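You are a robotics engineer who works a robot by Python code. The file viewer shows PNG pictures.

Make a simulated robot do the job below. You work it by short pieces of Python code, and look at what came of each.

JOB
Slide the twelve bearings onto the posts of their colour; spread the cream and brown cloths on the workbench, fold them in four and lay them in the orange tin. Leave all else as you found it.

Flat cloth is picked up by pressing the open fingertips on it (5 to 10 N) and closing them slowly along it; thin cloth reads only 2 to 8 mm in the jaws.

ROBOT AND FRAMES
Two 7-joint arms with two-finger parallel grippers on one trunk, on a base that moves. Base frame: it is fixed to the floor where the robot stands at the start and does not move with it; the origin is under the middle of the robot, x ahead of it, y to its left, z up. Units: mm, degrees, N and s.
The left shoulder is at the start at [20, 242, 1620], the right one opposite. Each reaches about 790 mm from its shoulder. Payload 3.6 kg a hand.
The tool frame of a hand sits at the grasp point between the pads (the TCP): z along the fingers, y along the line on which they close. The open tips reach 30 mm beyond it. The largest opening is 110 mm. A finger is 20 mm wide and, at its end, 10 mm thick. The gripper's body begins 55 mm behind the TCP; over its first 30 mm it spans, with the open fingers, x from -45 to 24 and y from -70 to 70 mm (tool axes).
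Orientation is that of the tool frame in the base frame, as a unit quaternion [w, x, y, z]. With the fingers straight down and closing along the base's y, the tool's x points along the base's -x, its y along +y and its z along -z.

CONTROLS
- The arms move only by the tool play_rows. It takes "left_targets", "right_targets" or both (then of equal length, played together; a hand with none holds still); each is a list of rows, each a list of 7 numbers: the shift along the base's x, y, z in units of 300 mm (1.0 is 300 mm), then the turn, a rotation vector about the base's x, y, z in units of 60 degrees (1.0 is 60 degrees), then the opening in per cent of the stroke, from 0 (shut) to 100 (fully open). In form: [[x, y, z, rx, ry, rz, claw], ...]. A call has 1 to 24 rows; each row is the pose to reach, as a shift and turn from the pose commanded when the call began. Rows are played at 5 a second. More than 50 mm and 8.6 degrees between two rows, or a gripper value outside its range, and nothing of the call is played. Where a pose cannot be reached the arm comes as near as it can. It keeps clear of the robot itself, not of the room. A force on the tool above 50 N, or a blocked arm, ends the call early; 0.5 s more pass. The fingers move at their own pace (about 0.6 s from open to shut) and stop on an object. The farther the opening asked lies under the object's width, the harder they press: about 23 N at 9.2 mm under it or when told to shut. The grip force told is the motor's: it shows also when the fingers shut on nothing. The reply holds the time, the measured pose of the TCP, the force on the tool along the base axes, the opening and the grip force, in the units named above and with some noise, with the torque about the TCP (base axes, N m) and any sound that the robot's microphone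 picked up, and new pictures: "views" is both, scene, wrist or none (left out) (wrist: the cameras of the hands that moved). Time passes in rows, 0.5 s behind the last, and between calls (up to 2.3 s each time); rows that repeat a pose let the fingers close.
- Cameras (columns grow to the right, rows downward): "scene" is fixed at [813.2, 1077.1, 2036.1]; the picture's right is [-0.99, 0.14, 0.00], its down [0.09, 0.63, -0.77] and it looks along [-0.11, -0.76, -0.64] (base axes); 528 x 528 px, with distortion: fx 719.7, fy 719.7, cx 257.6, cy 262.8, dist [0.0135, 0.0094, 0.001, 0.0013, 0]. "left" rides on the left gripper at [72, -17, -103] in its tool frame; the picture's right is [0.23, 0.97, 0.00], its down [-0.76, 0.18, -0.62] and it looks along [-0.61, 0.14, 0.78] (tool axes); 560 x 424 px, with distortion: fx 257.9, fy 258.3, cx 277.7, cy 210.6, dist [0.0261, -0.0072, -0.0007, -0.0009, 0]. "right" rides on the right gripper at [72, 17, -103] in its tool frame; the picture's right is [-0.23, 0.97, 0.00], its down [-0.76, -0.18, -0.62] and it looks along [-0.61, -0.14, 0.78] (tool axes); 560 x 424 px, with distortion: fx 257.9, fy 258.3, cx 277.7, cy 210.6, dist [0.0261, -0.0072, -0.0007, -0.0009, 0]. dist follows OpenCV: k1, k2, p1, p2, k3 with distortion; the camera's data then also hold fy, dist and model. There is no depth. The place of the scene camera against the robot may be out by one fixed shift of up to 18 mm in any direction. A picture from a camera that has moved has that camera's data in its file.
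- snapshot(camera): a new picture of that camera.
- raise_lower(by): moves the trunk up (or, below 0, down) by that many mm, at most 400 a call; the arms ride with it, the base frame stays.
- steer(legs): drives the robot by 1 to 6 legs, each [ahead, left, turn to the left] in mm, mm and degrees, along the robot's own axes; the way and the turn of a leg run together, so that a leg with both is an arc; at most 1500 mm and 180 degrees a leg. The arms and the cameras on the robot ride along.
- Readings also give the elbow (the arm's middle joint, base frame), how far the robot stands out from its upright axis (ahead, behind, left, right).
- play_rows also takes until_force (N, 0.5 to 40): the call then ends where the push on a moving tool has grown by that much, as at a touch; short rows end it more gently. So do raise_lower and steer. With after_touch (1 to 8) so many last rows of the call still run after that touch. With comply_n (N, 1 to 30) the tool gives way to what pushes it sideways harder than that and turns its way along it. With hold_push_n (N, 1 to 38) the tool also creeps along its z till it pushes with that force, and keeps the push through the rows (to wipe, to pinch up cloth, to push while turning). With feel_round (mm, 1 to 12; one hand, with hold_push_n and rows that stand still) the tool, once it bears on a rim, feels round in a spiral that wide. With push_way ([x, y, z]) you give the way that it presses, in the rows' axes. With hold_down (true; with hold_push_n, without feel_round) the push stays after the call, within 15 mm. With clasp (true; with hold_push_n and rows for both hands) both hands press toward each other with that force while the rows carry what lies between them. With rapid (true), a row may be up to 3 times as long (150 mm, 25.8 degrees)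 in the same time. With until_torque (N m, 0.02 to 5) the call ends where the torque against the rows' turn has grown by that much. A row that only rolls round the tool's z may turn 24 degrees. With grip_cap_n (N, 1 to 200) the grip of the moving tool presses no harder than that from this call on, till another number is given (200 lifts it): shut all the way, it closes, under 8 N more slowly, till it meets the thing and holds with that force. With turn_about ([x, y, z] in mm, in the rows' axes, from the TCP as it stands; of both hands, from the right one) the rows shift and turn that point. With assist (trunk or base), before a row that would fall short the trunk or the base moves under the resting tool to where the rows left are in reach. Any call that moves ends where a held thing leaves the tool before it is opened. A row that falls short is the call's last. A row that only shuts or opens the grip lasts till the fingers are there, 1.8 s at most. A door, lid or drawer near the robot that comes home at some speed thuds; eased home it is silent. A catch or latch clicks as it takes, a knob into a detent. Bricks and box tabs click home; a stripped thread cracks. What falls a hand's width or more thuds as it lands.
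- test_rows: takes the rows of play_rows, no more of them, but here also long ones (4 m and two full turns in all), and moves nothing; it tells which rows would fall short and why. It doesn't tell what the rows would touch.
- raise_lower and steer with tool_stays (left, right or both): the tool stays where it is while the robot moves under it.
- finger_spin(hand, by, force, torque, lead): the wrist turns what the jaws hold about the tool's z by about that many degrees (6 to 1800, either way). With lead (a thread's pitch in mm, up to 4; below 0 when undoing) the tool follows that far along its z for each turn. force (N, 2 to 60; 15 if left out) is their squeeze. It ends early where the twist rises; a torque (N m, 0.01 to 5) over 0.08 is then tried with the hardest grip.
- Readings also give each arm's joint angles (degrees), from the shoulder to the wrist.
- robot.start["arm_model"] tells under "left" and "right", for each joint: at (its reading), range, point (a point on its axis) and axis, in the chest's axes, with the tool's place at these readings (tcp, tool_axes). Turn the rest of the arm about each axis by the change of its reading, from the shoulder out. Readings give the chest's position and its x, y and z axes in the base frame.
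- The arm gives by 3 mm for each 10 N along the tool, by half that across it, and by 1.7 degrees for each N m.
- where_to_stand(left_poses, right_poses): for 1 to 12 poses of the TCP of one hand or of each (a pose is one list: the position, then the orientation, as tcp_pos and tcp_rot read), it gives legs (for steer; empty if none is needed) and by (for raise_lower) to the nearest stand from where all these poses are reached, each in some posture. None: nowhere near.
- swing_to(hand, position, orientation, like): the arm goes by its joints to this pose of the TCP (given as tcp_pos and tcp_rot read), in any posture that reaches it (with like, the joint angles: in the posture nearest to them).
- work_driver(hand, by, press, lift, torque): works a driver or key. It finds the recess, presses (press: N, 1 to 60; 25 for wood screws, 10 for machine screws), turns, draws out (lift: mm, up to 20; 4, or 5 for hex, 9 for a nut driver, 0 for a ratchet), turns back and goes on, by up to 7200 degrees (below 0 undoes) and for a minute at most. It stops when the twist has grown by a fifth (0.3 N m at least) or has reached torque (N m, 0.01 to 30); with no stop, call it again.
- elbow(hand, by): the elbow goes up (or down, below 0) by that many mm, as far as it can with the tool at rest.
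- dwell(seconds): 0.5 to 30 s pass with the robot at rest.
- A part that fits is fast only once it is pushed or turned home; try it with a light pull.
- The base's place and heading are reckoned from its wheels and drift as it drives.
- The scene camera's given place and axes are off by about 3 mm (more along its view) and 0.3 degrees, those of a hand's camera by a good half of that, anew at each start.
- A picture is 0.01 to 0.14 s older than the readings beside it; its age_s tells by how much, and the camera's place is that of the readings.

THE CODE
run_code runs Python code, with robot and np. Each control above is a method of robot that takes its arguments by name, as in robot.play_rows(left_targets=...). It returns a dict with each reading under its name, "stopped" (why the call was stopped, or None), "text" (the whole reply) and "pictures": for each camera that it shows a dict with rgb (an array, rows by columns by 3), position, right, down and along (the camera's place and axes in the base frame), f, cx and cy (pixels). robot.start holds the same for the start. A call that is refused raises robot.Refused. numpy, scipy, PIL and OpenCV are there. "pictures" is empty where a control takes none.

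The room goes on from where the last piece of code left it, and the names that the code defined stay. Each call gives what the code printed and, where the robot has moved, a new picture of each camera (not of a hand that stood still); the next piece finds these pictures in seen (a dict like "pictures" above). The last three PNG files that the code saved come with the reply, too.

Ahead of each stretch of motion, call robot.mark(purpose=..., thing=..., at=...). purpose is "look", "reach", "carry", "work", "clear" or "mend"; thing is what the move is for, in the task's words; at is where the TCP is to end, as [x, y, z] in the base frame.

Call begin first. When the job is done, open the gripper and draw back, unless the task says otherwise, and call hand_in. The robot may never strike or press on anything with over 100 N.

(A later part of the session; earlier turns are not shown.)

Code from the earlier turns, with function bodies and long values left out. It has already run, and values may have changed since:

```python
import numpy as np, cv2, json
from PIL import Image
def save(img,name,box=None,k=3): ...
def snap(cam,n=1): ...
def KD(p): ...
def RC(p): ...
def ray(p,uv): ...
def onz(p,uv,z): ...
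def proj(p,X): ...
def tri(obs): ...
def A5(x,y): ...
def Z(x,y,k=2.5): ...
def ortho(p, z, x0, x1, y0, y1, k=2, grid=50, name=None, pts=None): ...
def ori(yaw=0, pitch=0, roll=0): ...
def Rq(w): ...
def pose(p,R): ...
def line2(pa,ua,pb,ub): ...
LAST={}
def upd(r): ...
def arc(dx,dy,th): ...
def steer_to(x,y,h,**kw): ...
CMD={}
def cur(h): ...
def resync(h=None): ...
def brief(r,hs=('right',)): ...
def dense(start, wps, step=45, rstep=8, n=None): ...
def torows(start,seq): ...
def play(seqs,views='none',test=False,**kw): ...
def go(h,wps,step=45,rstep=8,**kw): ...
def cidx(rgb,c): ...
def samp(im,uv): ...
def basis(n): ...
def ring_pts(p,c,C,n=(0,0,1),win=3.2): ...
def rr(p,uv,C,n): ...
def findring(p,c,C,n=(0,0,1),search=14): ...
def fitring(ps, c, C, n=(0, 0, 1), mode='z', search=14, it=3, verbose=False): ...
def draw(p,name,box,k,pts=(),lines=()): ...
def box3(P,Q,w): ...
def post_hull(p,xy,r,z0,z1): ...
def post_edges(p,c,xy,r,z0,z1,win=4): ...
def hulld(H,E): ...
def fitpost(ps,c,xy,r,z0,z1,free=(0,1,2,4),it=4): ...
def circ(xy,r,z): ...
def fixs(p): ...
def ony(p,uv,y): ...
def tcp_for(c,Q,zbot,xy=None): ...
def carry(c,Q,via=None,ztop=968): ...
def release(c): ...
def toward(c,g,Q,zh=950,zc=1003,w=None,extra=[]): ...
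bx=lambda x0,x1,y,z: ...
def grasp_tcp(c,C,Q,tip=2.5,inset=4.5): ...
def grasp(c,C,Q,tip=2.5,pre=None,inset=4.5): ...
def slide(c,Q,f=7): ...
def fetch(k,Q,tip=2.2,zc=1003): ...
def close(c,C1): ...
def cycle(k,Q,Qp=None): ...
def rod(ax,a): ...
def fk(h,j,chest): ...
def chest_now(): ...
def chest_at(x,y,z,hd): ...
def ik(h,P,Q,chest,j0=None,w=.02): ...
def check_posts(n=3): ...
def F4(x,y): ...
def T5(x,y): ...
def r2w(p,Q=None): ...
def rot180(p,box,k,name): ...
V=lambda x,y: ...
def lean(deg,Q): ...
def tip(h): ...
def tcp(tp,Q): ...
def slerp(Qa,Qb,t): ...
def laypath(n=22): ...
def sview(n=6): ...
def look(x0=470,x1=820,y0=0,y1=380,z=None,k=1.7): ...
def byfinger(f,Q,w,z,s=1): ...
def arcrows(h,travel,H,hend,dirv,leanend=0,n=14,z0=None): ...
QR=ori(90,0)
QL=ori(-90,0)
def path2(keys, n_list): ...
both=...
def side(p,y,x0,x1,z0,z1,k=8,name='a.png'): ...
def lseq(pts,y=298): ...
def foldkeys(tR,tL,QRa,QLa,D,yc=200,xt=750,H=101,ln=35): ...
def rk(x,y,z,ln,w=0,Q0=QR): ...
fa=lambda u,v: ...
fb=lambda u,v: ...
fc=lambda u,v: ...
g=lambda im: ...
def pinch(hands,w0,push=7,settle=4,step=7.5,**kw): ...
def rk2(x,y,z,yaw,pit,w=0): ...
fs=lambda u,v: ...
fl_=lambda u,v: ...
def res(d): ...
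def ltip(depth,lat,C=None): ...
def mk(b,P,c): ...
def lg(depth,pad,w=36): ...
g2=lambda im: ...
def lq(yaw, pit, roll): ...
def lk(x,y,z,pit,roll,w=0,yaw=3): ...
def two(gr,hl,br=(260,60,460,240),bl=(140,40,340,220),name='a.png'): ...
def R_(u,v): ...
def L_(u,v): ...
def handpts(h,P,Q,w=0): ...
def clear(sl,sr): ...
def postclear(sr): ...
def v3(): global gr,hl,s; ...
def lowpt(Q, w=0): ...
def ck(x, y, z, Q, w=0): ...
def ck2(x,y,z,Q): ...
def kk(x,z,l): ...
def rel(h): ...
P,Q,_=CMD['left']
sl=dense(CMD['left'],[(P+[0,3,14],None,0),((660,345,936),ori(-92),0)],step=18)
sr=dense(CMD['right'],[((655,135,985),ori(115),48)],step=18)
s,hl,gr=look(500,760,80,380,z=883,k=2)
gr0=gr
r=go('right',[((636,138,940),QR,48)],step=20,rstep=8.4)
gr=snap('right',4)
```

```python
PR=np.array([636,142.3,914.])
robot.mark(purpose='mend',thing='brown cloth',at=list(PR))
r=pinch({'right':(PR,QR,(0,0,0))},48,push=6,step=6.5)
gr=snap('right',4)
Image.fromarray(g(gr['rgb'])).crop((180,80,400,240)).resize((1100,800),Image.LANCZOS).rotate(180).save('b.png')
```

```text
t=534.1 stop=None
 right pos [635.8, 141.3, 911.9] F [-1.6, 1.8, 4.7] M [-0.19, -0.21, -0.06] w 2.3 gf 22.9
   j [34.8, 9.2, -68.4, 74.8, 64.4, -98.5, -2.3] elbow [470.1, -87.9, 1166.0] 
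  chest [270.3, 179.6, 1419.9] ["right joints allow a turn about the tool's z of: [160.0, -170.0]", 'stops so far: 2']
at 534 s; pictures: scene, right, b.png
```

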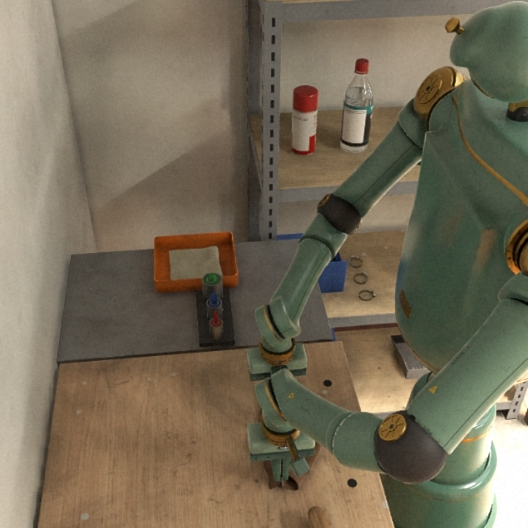

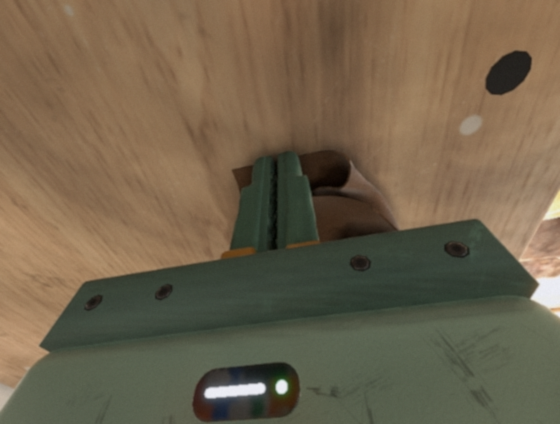

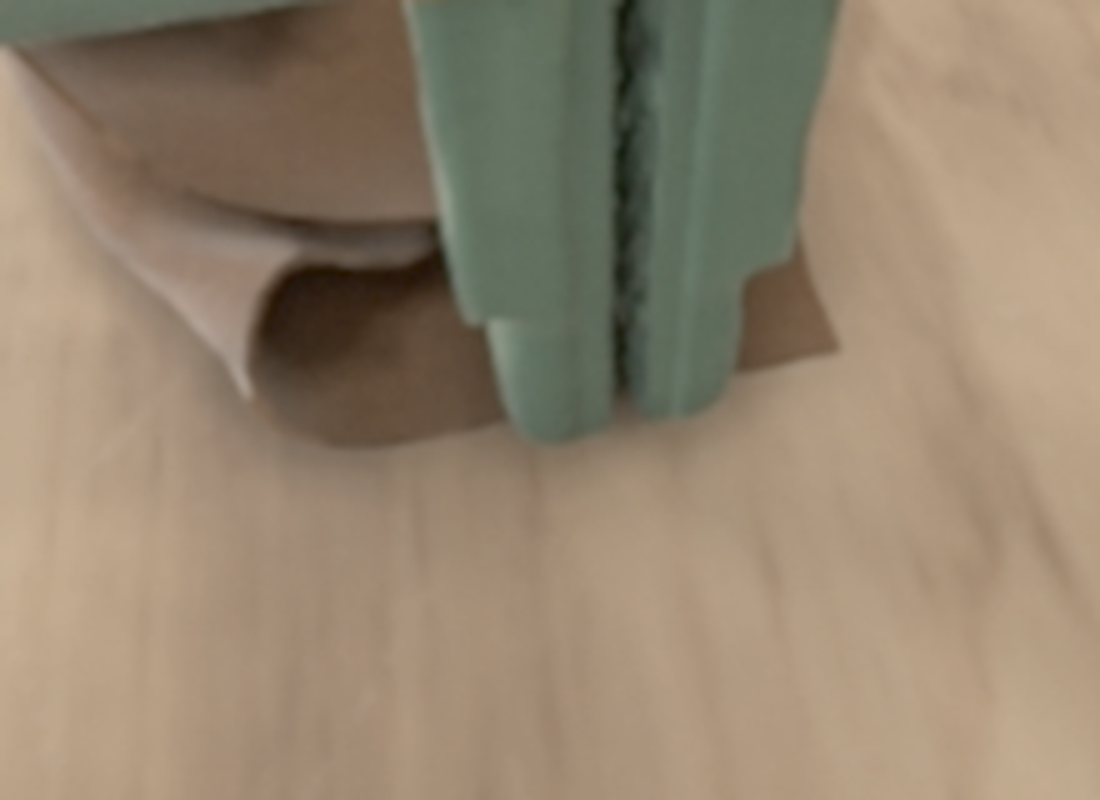

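```python
tR=tip('right'); tL=tip('left'); print(tR,tL)
yc=207; D=230
up=[(tR,CMD['right'][1],tL,CMD['left'][1]),((640,132,912),lean(2,QR),(655,343,918),lean(2,QL)),((640,104,965),lean(6,QR),(645,330,965),lean(6,QL)),kk(625,1040,12),kk(604,1112,16)]
sr,sl=path2(up,[2,2,3,3])
t=play({'left':sl,'right':sr},test=True); print(clear(sl,sr))
j=np.array(LAST['right_joint angles'],float); ey=[]
for p_,q_,w_ in sr: j,e_,pts=ik('right',p_,q_,chest_now(),j); ey.append(round(pts[3][1]))
print(ey)
if 'every row' in t['text'] and min(ey)>-280:
    robot.mark(purpose='mend',thing='brown cloth',at=list(np.round(sr[-1][0])))
    r=play({'left':sl,'right':sr}); brief(r,('left','right'))
    gr=snap('right',3); hl=snap('left',3); s=sview()
    Image.fromarray(np.hstack([np.array(Image.fromarray(g(q_['rgb'])).crop((130,0,430,240)).resize((900,720),Image.LANCZOS).rotate(180)) for q_ in(hl,gr)])).save('b.png')
    Image.fromarray(g2(s['rgb'])).crop((220,280,380,490)).resize((800,1050),Image.LANCZOS).save('c.png')
```

```text
[636.01 141.17 881.9 ] [660. 345. 906.]
TEST 10 every row is in reach
[115. 119. 126. 132. 133. 134. 136. 136. 136. 136.]
[-97, -106, -127, -146, -157, -166, -174, -178, -182, -185]
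t=536.6 stop=None
 left pos [595.4, 322.8, 1139.3] F [-0.5, -0.2, 0.5] M [0.01, -0.01, 0.01] w 2.3 gf 22.6
   j [79.3, 42.6, -99.9, 134.6, 87.5, -103.1, 38.6] elbow [537.9, 608.1, 1364.0]
 right pos [595.9, 90.8, 1137.8] F [-1.4, 2.3, -1.3] M [-0.27, -0.21, -0.13] w 2.3 gf 22.8
   j [49.4, 27.1, -69.4, 128.2, 97.6, -140.9, 47.2] elbow [510.1, -183.0, 1234.1] 
  chest [270.8, 179.6, 1419.7] ["left joints allow a turn about the tool's z of: [210.0, -130.0]", "right joints allow a turn about the tool's z of: [120.0, -220.0]", 'stops so far: 2']
at 537 s; pictures: scene, right, left, b.png, c.png
```

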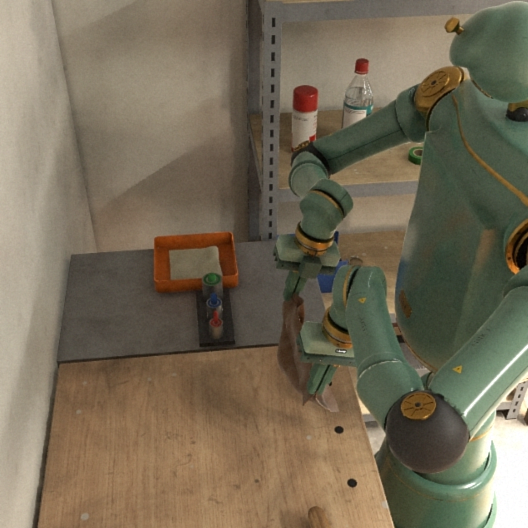

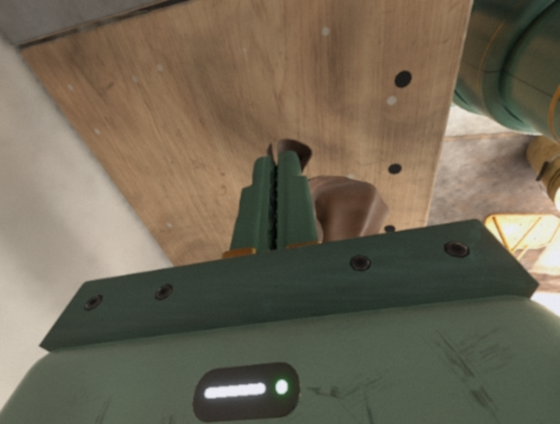

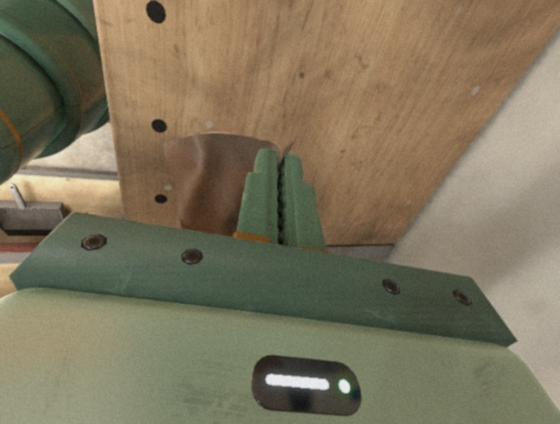

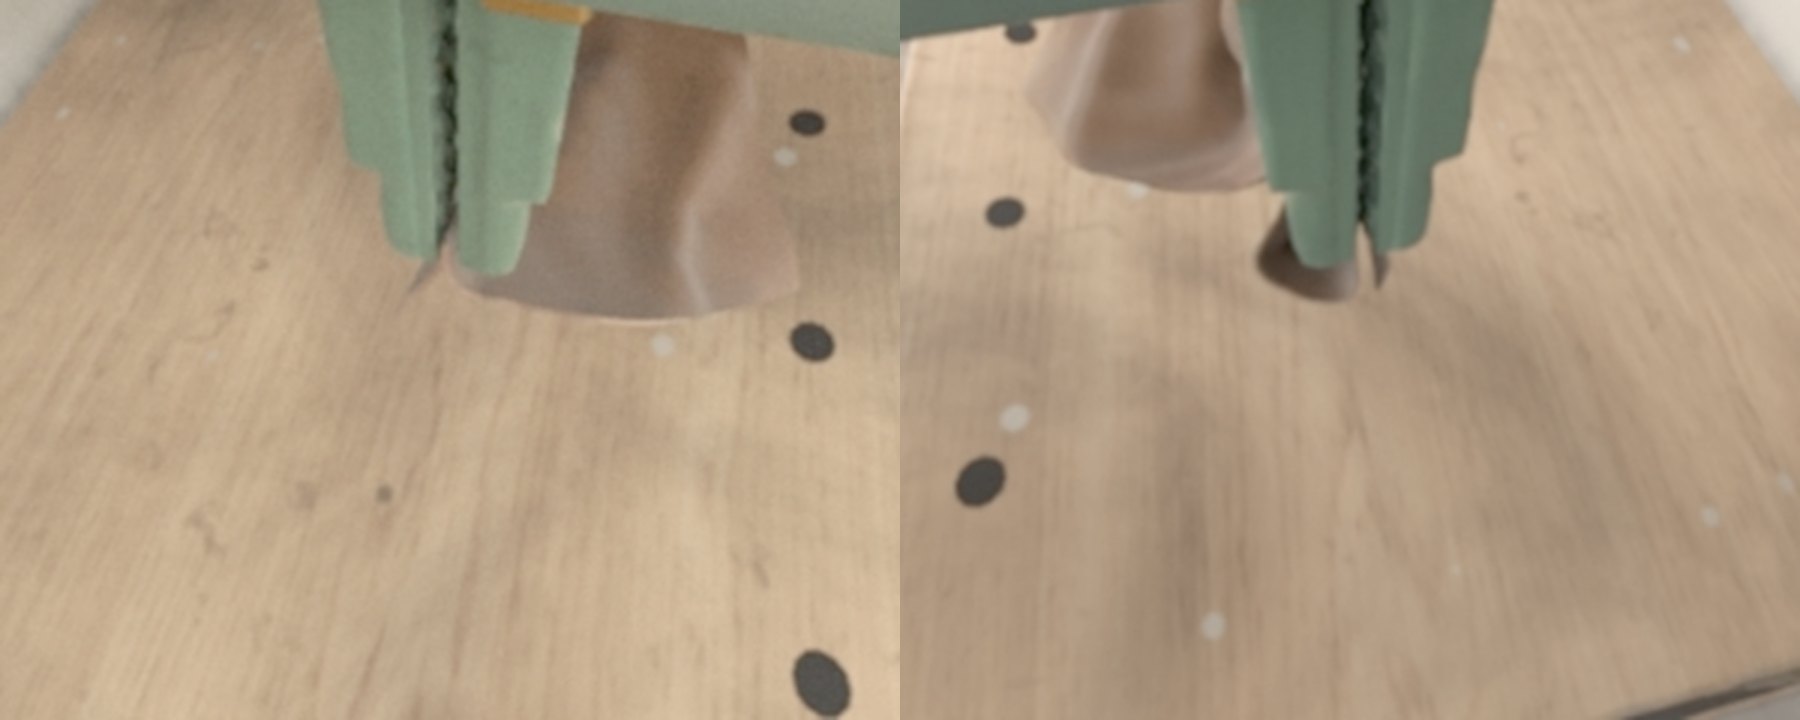

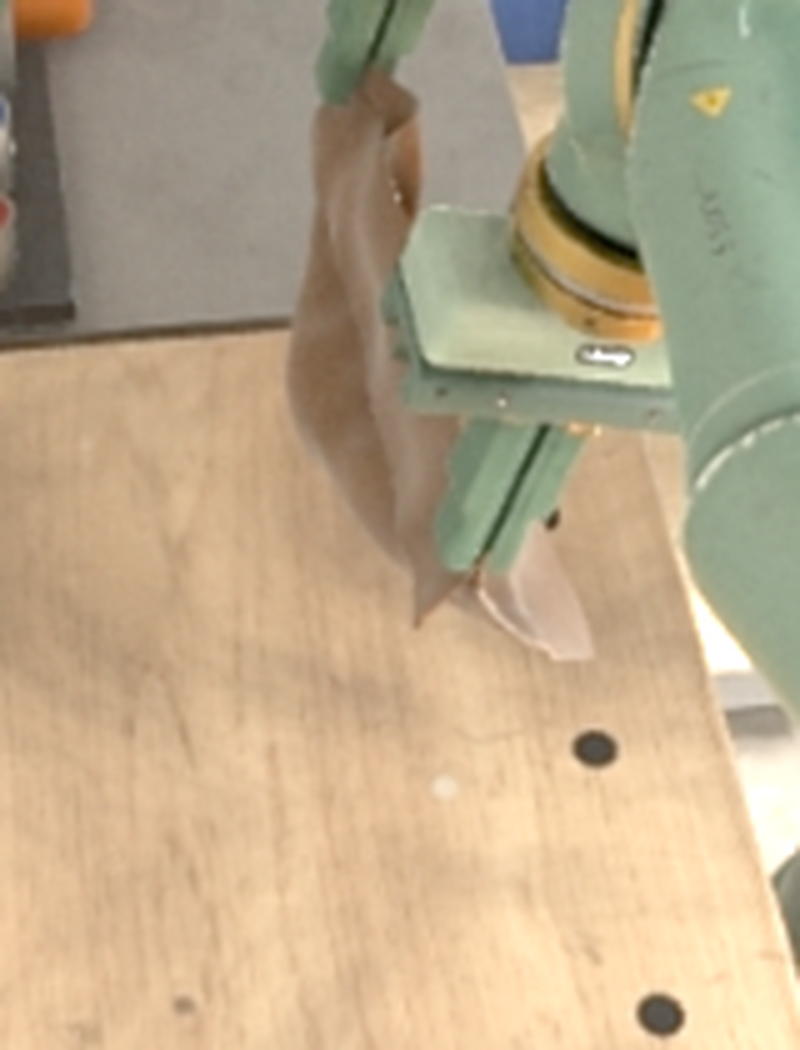

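```python
gr=snap('right',10); hl=snap('left',10); s=sview(12)
def shp(im,a=1.0,sg=1.3):
    im=im.astype(float); return np.clip(im+a*(im-cv2.GaussianBlur(im,(0,0),sg)),0,255).astype(np.uint8)
Image.fromarray(g(shp(gr['rgb']))).crop((250,120,410,260)).resize((1120,980),Image.LANCZOS).rotate(180).save('a.png')
Image.fromarray(g(shp(hl['rgb']))).crop((150,110,310,250)).resize((1120,980),Image.LANCZOS).rotate(180).save('b.png')
Image.fromarray(g2(shp(s['rgb']))).crop((265,285,350,420)).resize((680,1080),Image.LANCZOS).save('c.png')
print(tri([(hl,np.array([430-798/3-.5,240-292/3-.5])),(s,np.array([220+592/5-.5,280+657/5-.5]))]))
print(tri([(hl,np.array([430-798/3-.5,240-292/3-.5])),(gr,np.array([430-(1025-900)/3-.5,240-90/3-.5]))]))
```

```text
(array([533.19, 253.27, 950.3 ]), [array([-0.9, -0.7]), array([-0.5, -0.3])])
(array([534.39, 254.22, 953.66]), [array([0.2, 0. ]), array([0.1, 0. ])])
at 537 s; pictures: a.png, b.png, c.png
```

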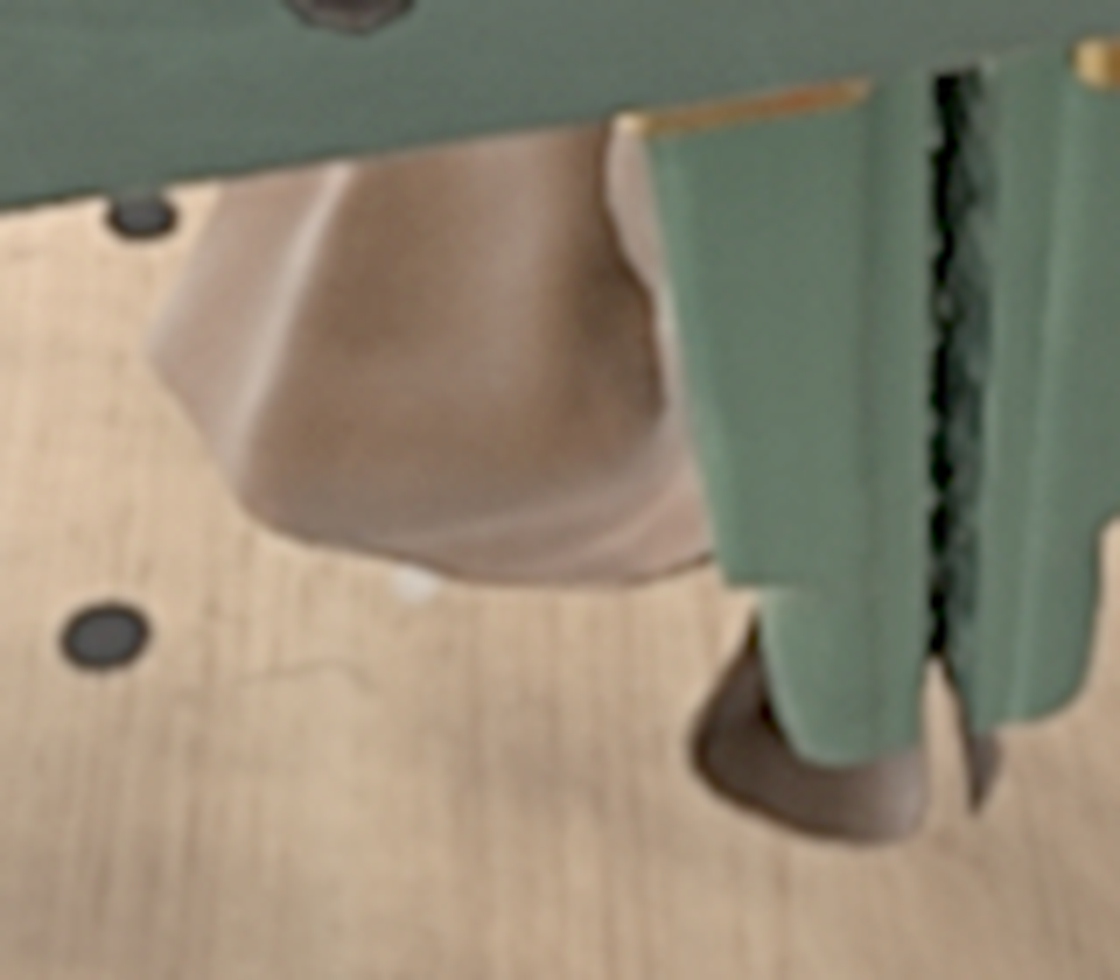

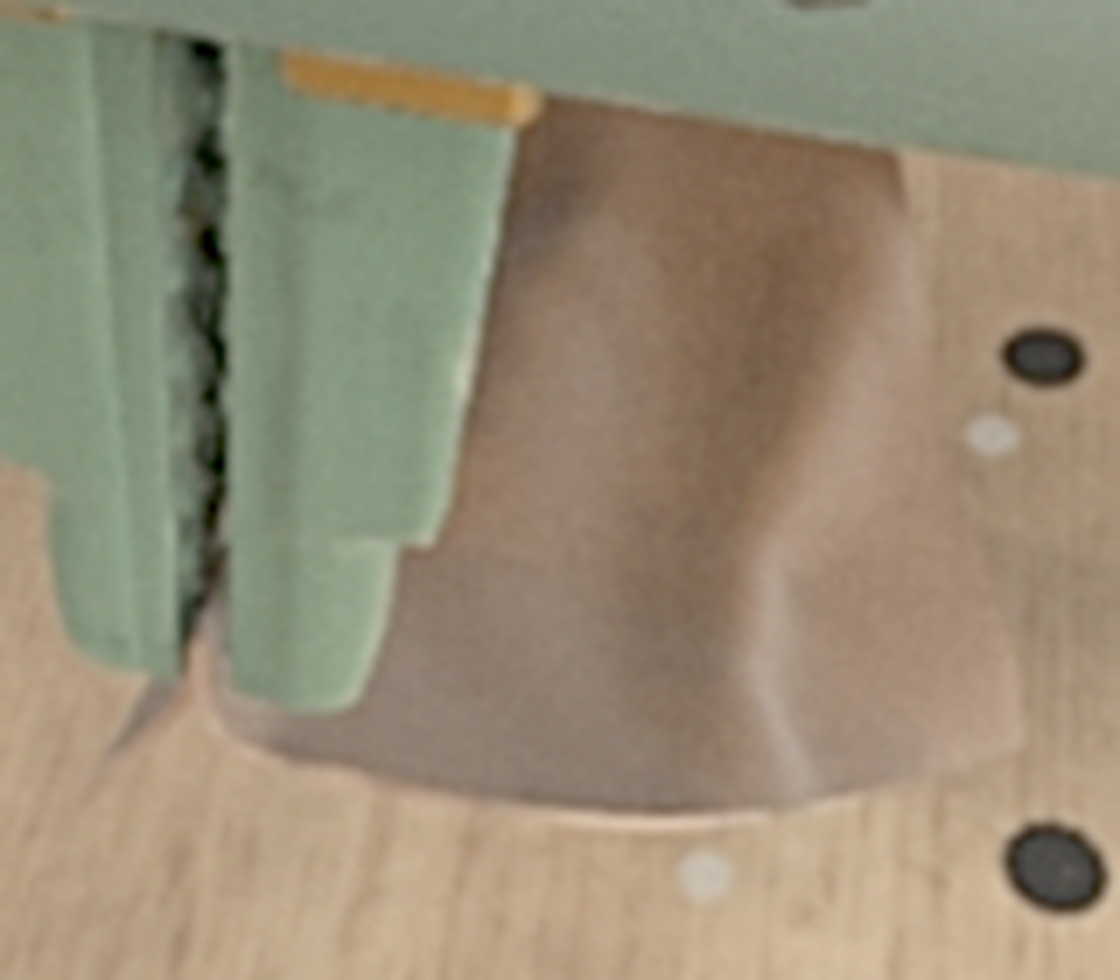

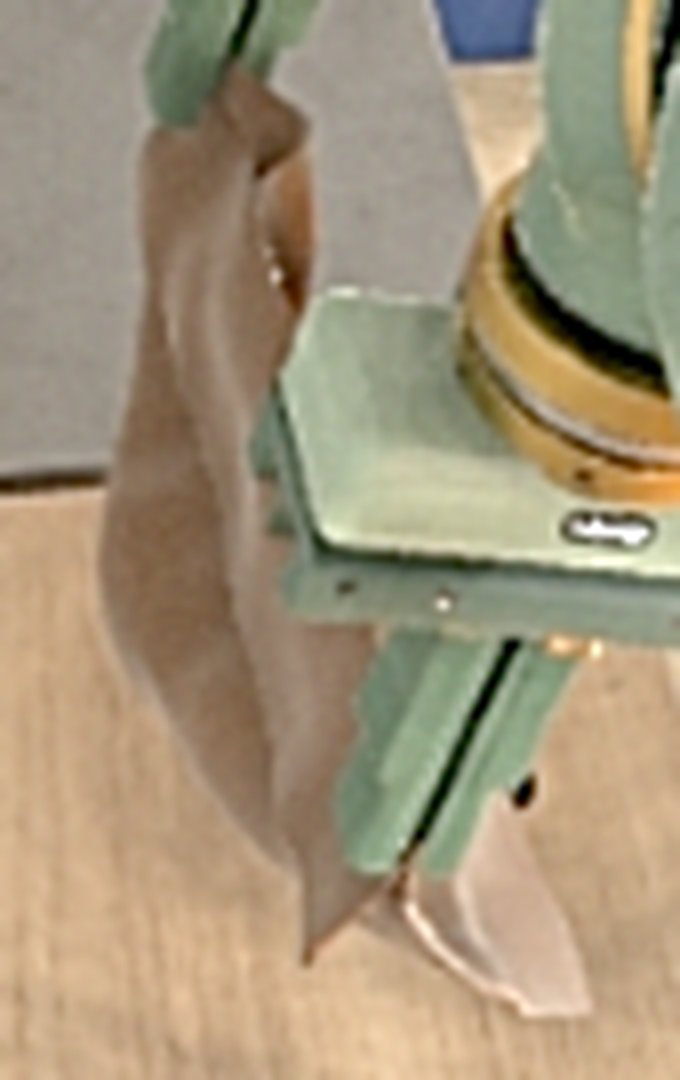

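```python
down=[up[-1],kk(612,1062,16),kk(650,1025,15),kk(695,965,10),kk(724,912,3),((731,yc-D/2,886),QR,(731,yc+D/2,896),lean(3,QL))]
sr,sl=path2(down,[2,2,2,2,2])
t=play({'left':sl,'right':sr},test=True); print(postclear(sr))
if 'every row' in t['text']:
    robot.mark(purpose='mend',thing='brown cloth',at=list(np.round(sr[-1][0])))
    r=play({'left':sl,'right':sr}); brief(r,('left','right'))
    s,hl,gr=look(500,800,50,370,z=883,k=1.8); both(hl,gr)
    Image.fromarray(g2(s['rgb'])).crop((200,340,360,500)).resize((960,960),Image.LANCZOS).save('c.png')
```

```text
TEST 10 every row is in reach
57
t=539.5 stop=None
 left pos [729.6, 322.7, 923.9] F [-0.4, -0.1, 1.0] M [0.0, -0.06, 0.01] w 2.3 gf 23.0
   j [58.8, 21.5, -96.2, 66.6, 84.4, -72.1, -15.5] elbow [547.3, 505.0, 1256.2]
 right pos [731.3, 92.4, 914.0] F [-2.2, 2.1, 2.7] M [-0.18, -0.18, -0.05] w 2.3 gf 22.9
   j [44.3, 5.8, -63.4, 51.7, 68.5, -89.3, -23.2] elbow [512.1, -71.0, 1200.1] 
  chest [271.3, 179.6, 1419.7] ["left joints allow a turn about the tool's z of: [150.0, -190.0]", "right joints allow a turn about the tool's z of: [210.0, -150.0]", 'stops so far: 2']
at 540 s; pictures: scene, right, left, a.png, b.png, c.png
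```

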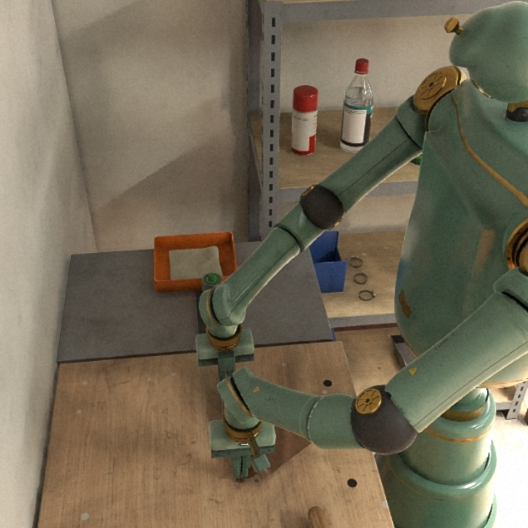

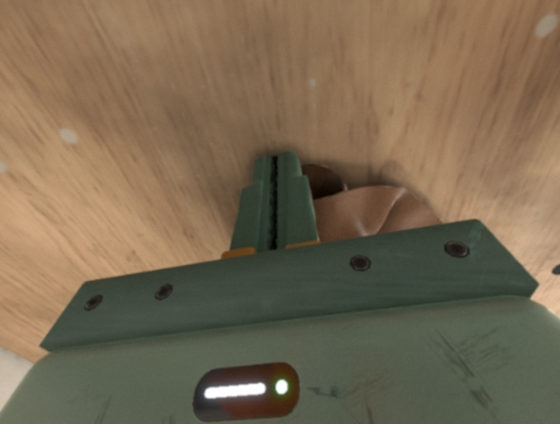

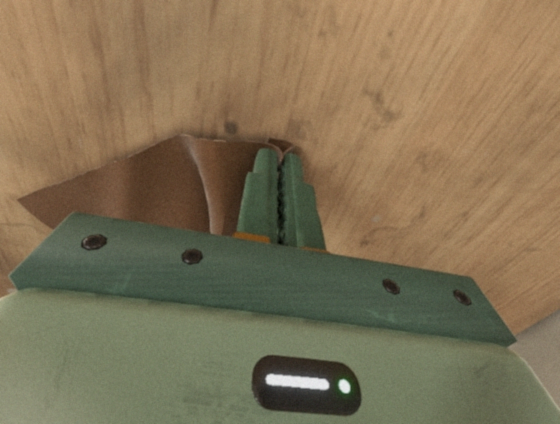

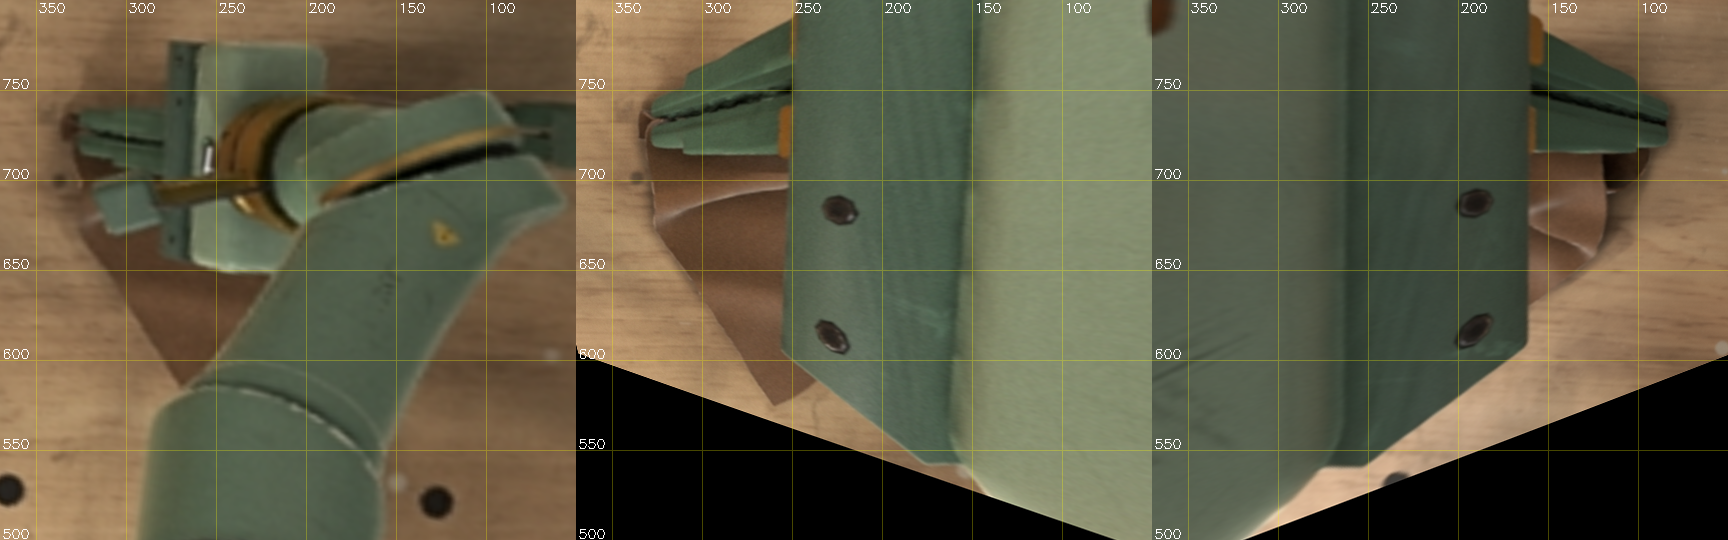

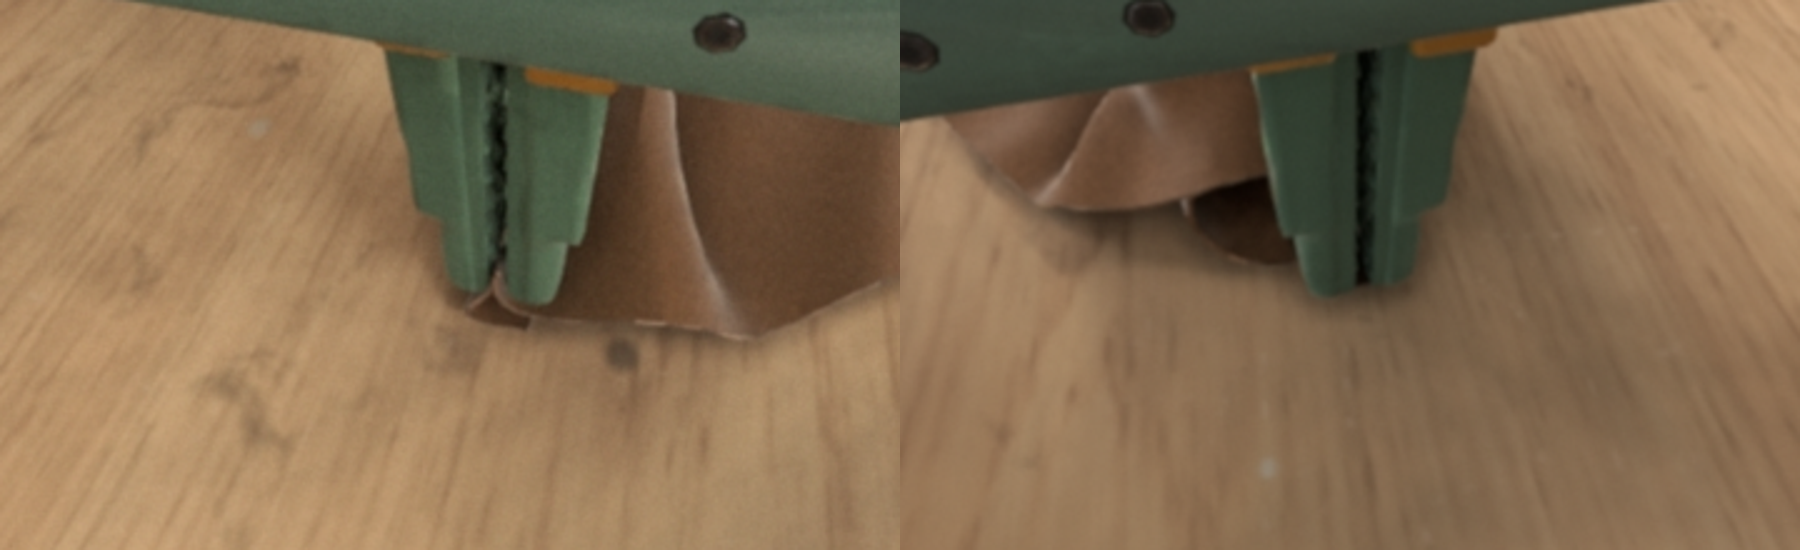

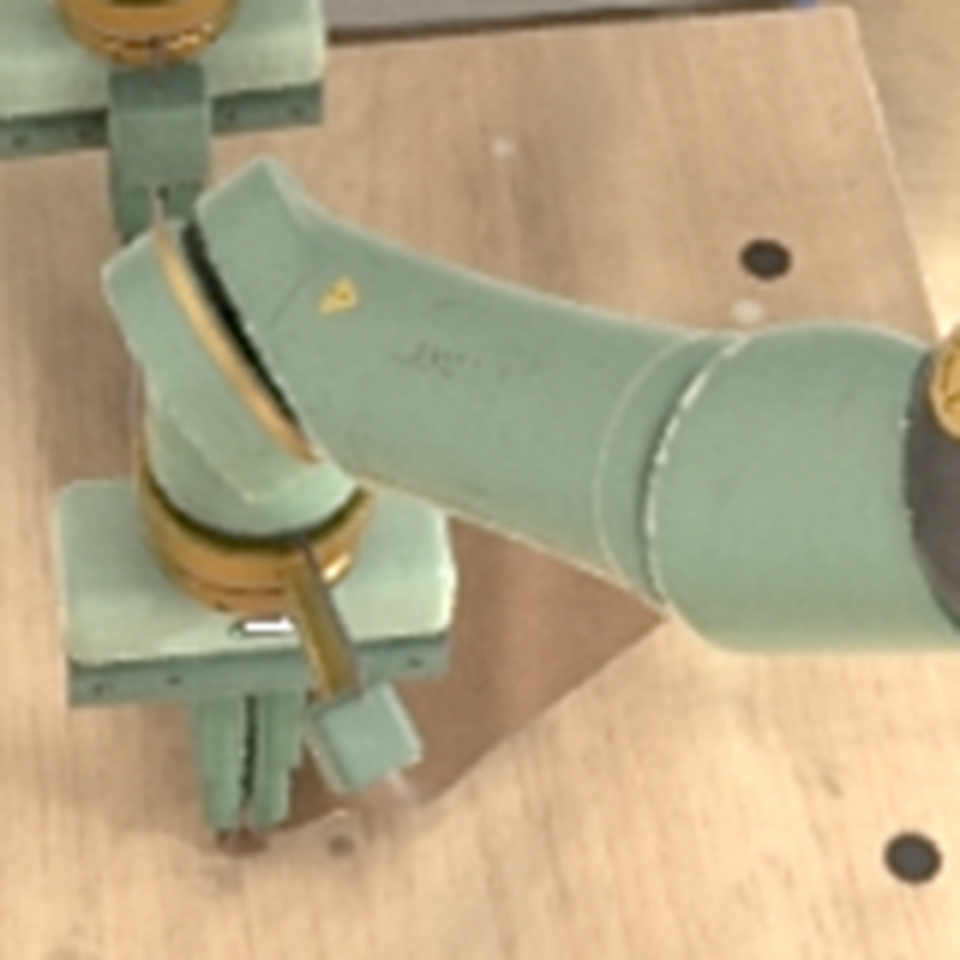

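```python
def k2_(x,zr,zl,l): return ((x,yc-D/2,zr),lean(l,QR),(x,yc+D/2,zl),lean(l,QL))
keys=[down[-1],k2_(738,903,908,8),k2_(740,918,918,14),k2_(732,908,908,14),k2_(720,900,902,9),k2_(708,891,898,3),k2_(704,886,896,0)]
sr,sl=path2(keys,[1,1,1,1,1,1])
t=play({'left':sl,'right':sr},test=True)
if 'every row' in t['text']:
    robot.mark(purpose='mend',thing='brown cloth',at=list(np.round(sr[-1][0])))
    r=play({'left':sl[:2]+[sl[1]]+sl[2:],'right':sr[:2]+[sr[1]]+sr[2:]}); brief(r,('left','right'))
    gr=snap('right',3); hl=snap('left',3); both(hl,gr)
```

```text
TEST 6 every row is in reach
t=541.5 stop=None
 left pos [704.1, 322.5, 923.8] F [-0.9, -0.2, 1.0] M [0.01, -0.15, 0.02] w 2.3 gf 22.9
   j [59.4, 23.3, -98.7, 71.2, 86.8, -73.2, -12.5] elbow [545.0, 515.1, 1260.0]
 right pos [704.1, 92.0, 914.2] F [-0.8, 1.6, 0.3] M [-0.2, -0.23, -0.04] w 2.3 gf 23.4
   j [41.0, 9.7, -64.7, 61.8, 68.1, -92.5, -16.6] elbow [497.0, -91.9, 1189.0] 
  chest [271.0, 179.5, 1420.5] ["left joints allow a turn about the tool's z of: [160.0, -180.0]", "right joints allow a turn about the tool's z of: [200.0, -160.0]", 'stops so far: 2']
at 542 s; pictures: scene, right, left, b.png
```

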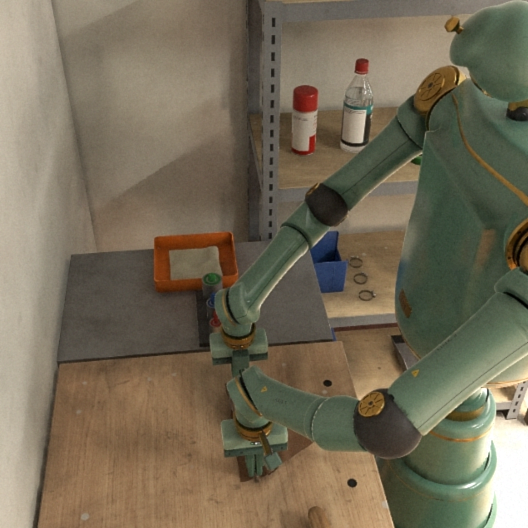

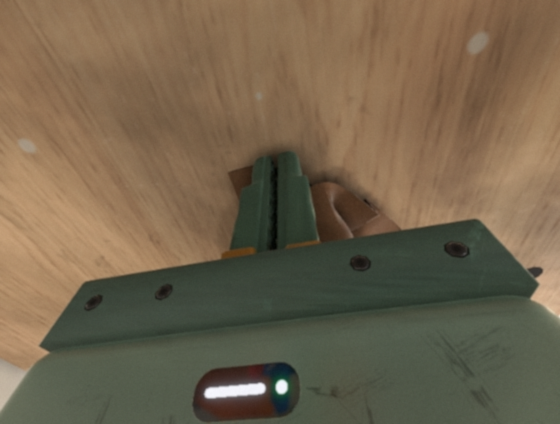

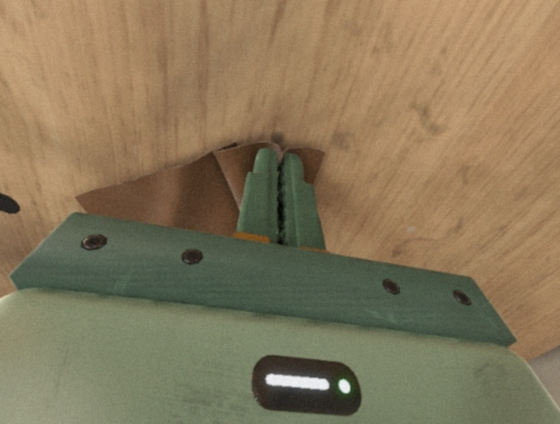

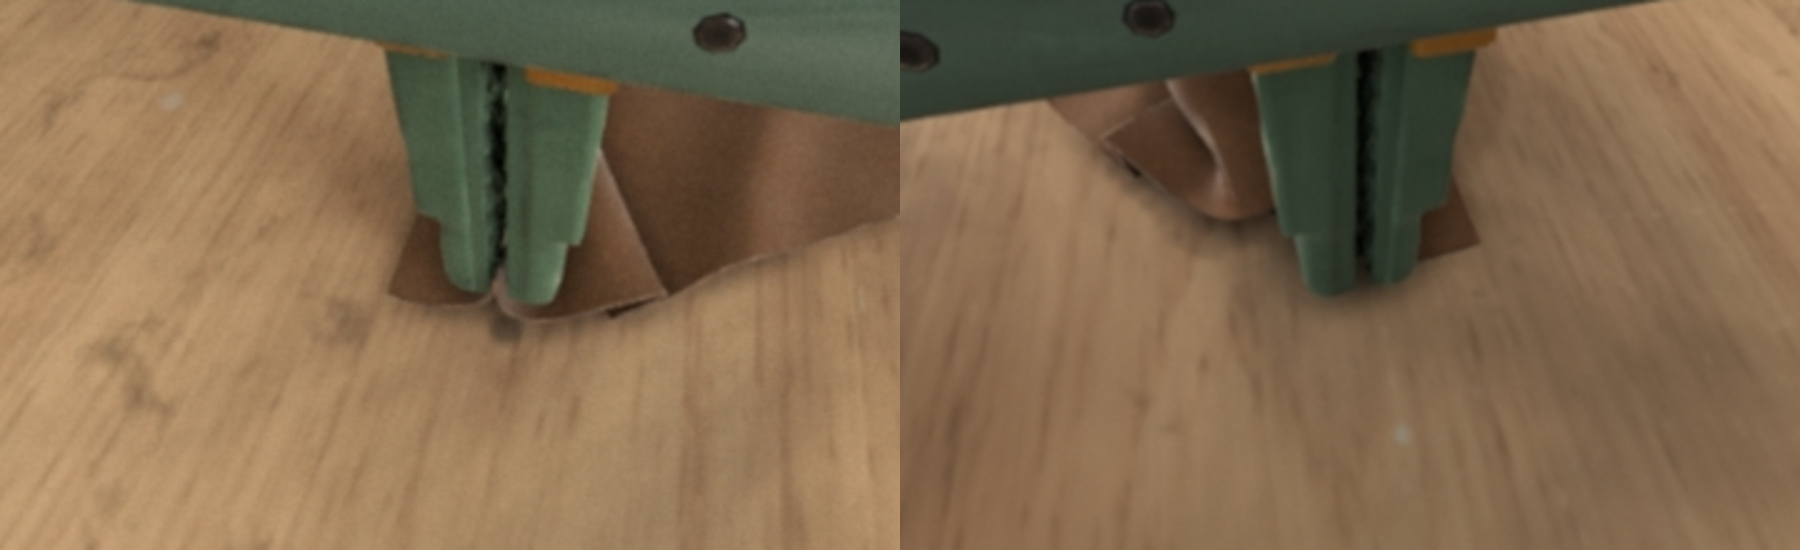

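```python
P,Q,_=CMD['right']
robot.mark(purpose='mend',thing='brown cloth',at=list(np.round(P+[22,0,0])))
seq=[(P,Q,0)]*3+[(P+[(w-2)/2,0,0],Q,w) for w in (14,24,35,46)]+[(P+[22,0,0],Q,46)]
r=play({'right':seq},hold_push_n=4); CMD['right'][2]=46; brief(r)
P=CMD['right'][0]
r=go('right',[(P+[0,0,10],None,46),(P+[-10,0,32],None,46)],step=15)
gr=snap('right',4)
ortho(gr,883,620,780,60,200,5,10,'a.png')
Image.fromarray(g(gr['rgb'])).crop((180,80,420,240)).resize((1200,800),Image.LANCZOS).rotate(180).save('b.png')
```

```text
t=543.3 stop=None
 right pos [725.6, 91.4, 912.7] F [-2.9, 2.1, 2.8] M [-0.23, -0.14, -0.04] w 46.0 gf 0.5
   j [43.7, 6.3, -63.6, 52.7, 68.8, -89.7, -22.7] elbow [508.9, -73.0, 1199.0] 
  chest [270.7, 179.8, 1420.5] ["right joints allow a turn about the tool's z of: [210.0, -150.0]", 'stops so far: 2']
at 544 s; pictures: scene, right, a.png, b.png
```

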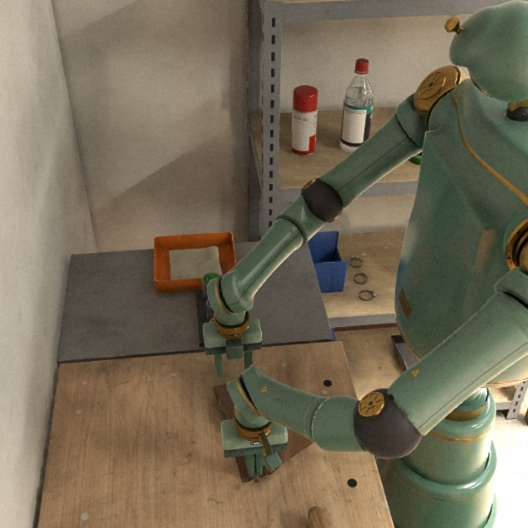

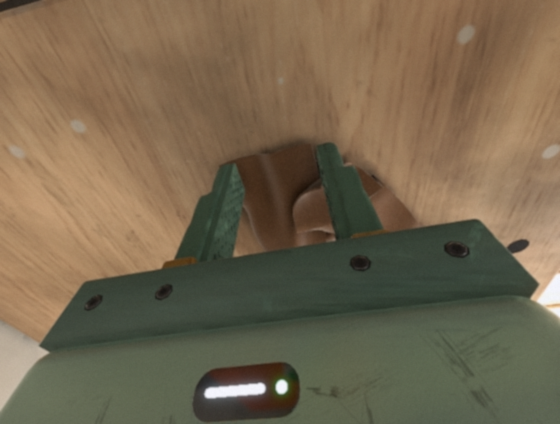

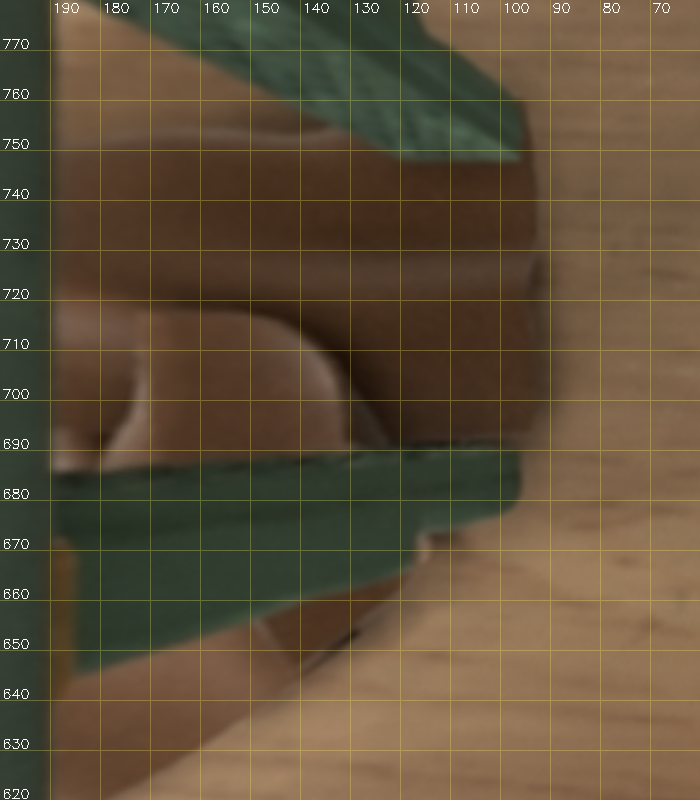

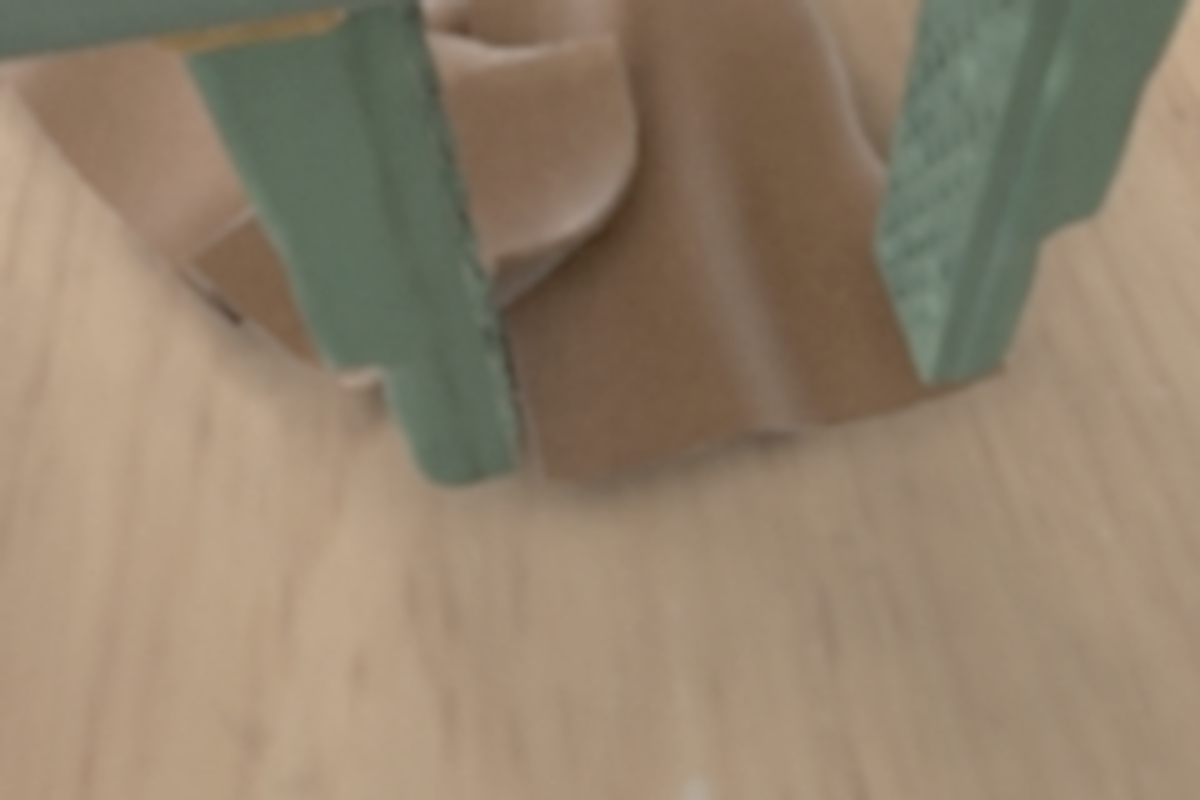

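```python
PR=np.array([726,103.5,914.])
robot.mark(purpose='mend',thing='brown cloth',at=list(PR))
r=pinch({'right':(PR,QR,(0,0,0))},44,push=6,step=6.5)
gr=snap('right',4)
Image.fromarray(g(gr['rgb'])).crop((180,80,420,240)).resize((1200,800),Image.LANCZOS).rotate(180).save('b.png')
```

```text
t=548.3 stop=None
 right pos [726.7, 104.1, 913.6] F [-1.5, 1.1, 6.0] M [-0.15, -0.21, -0.06] w 2.7 gf 22.9
   j [43.7, 4.7, -63.8, 52.1, 66.7, -88.8, -21.8] elbow [509.1, -63.9, 1199.0] 
  chest [270.0, 179.6, 1420.7] ["right joints allow a turn about the tool's z of: [210.0, -150.0]", 'stops so far: 2']
at 548 s; pictures: scene, right, b.png
```

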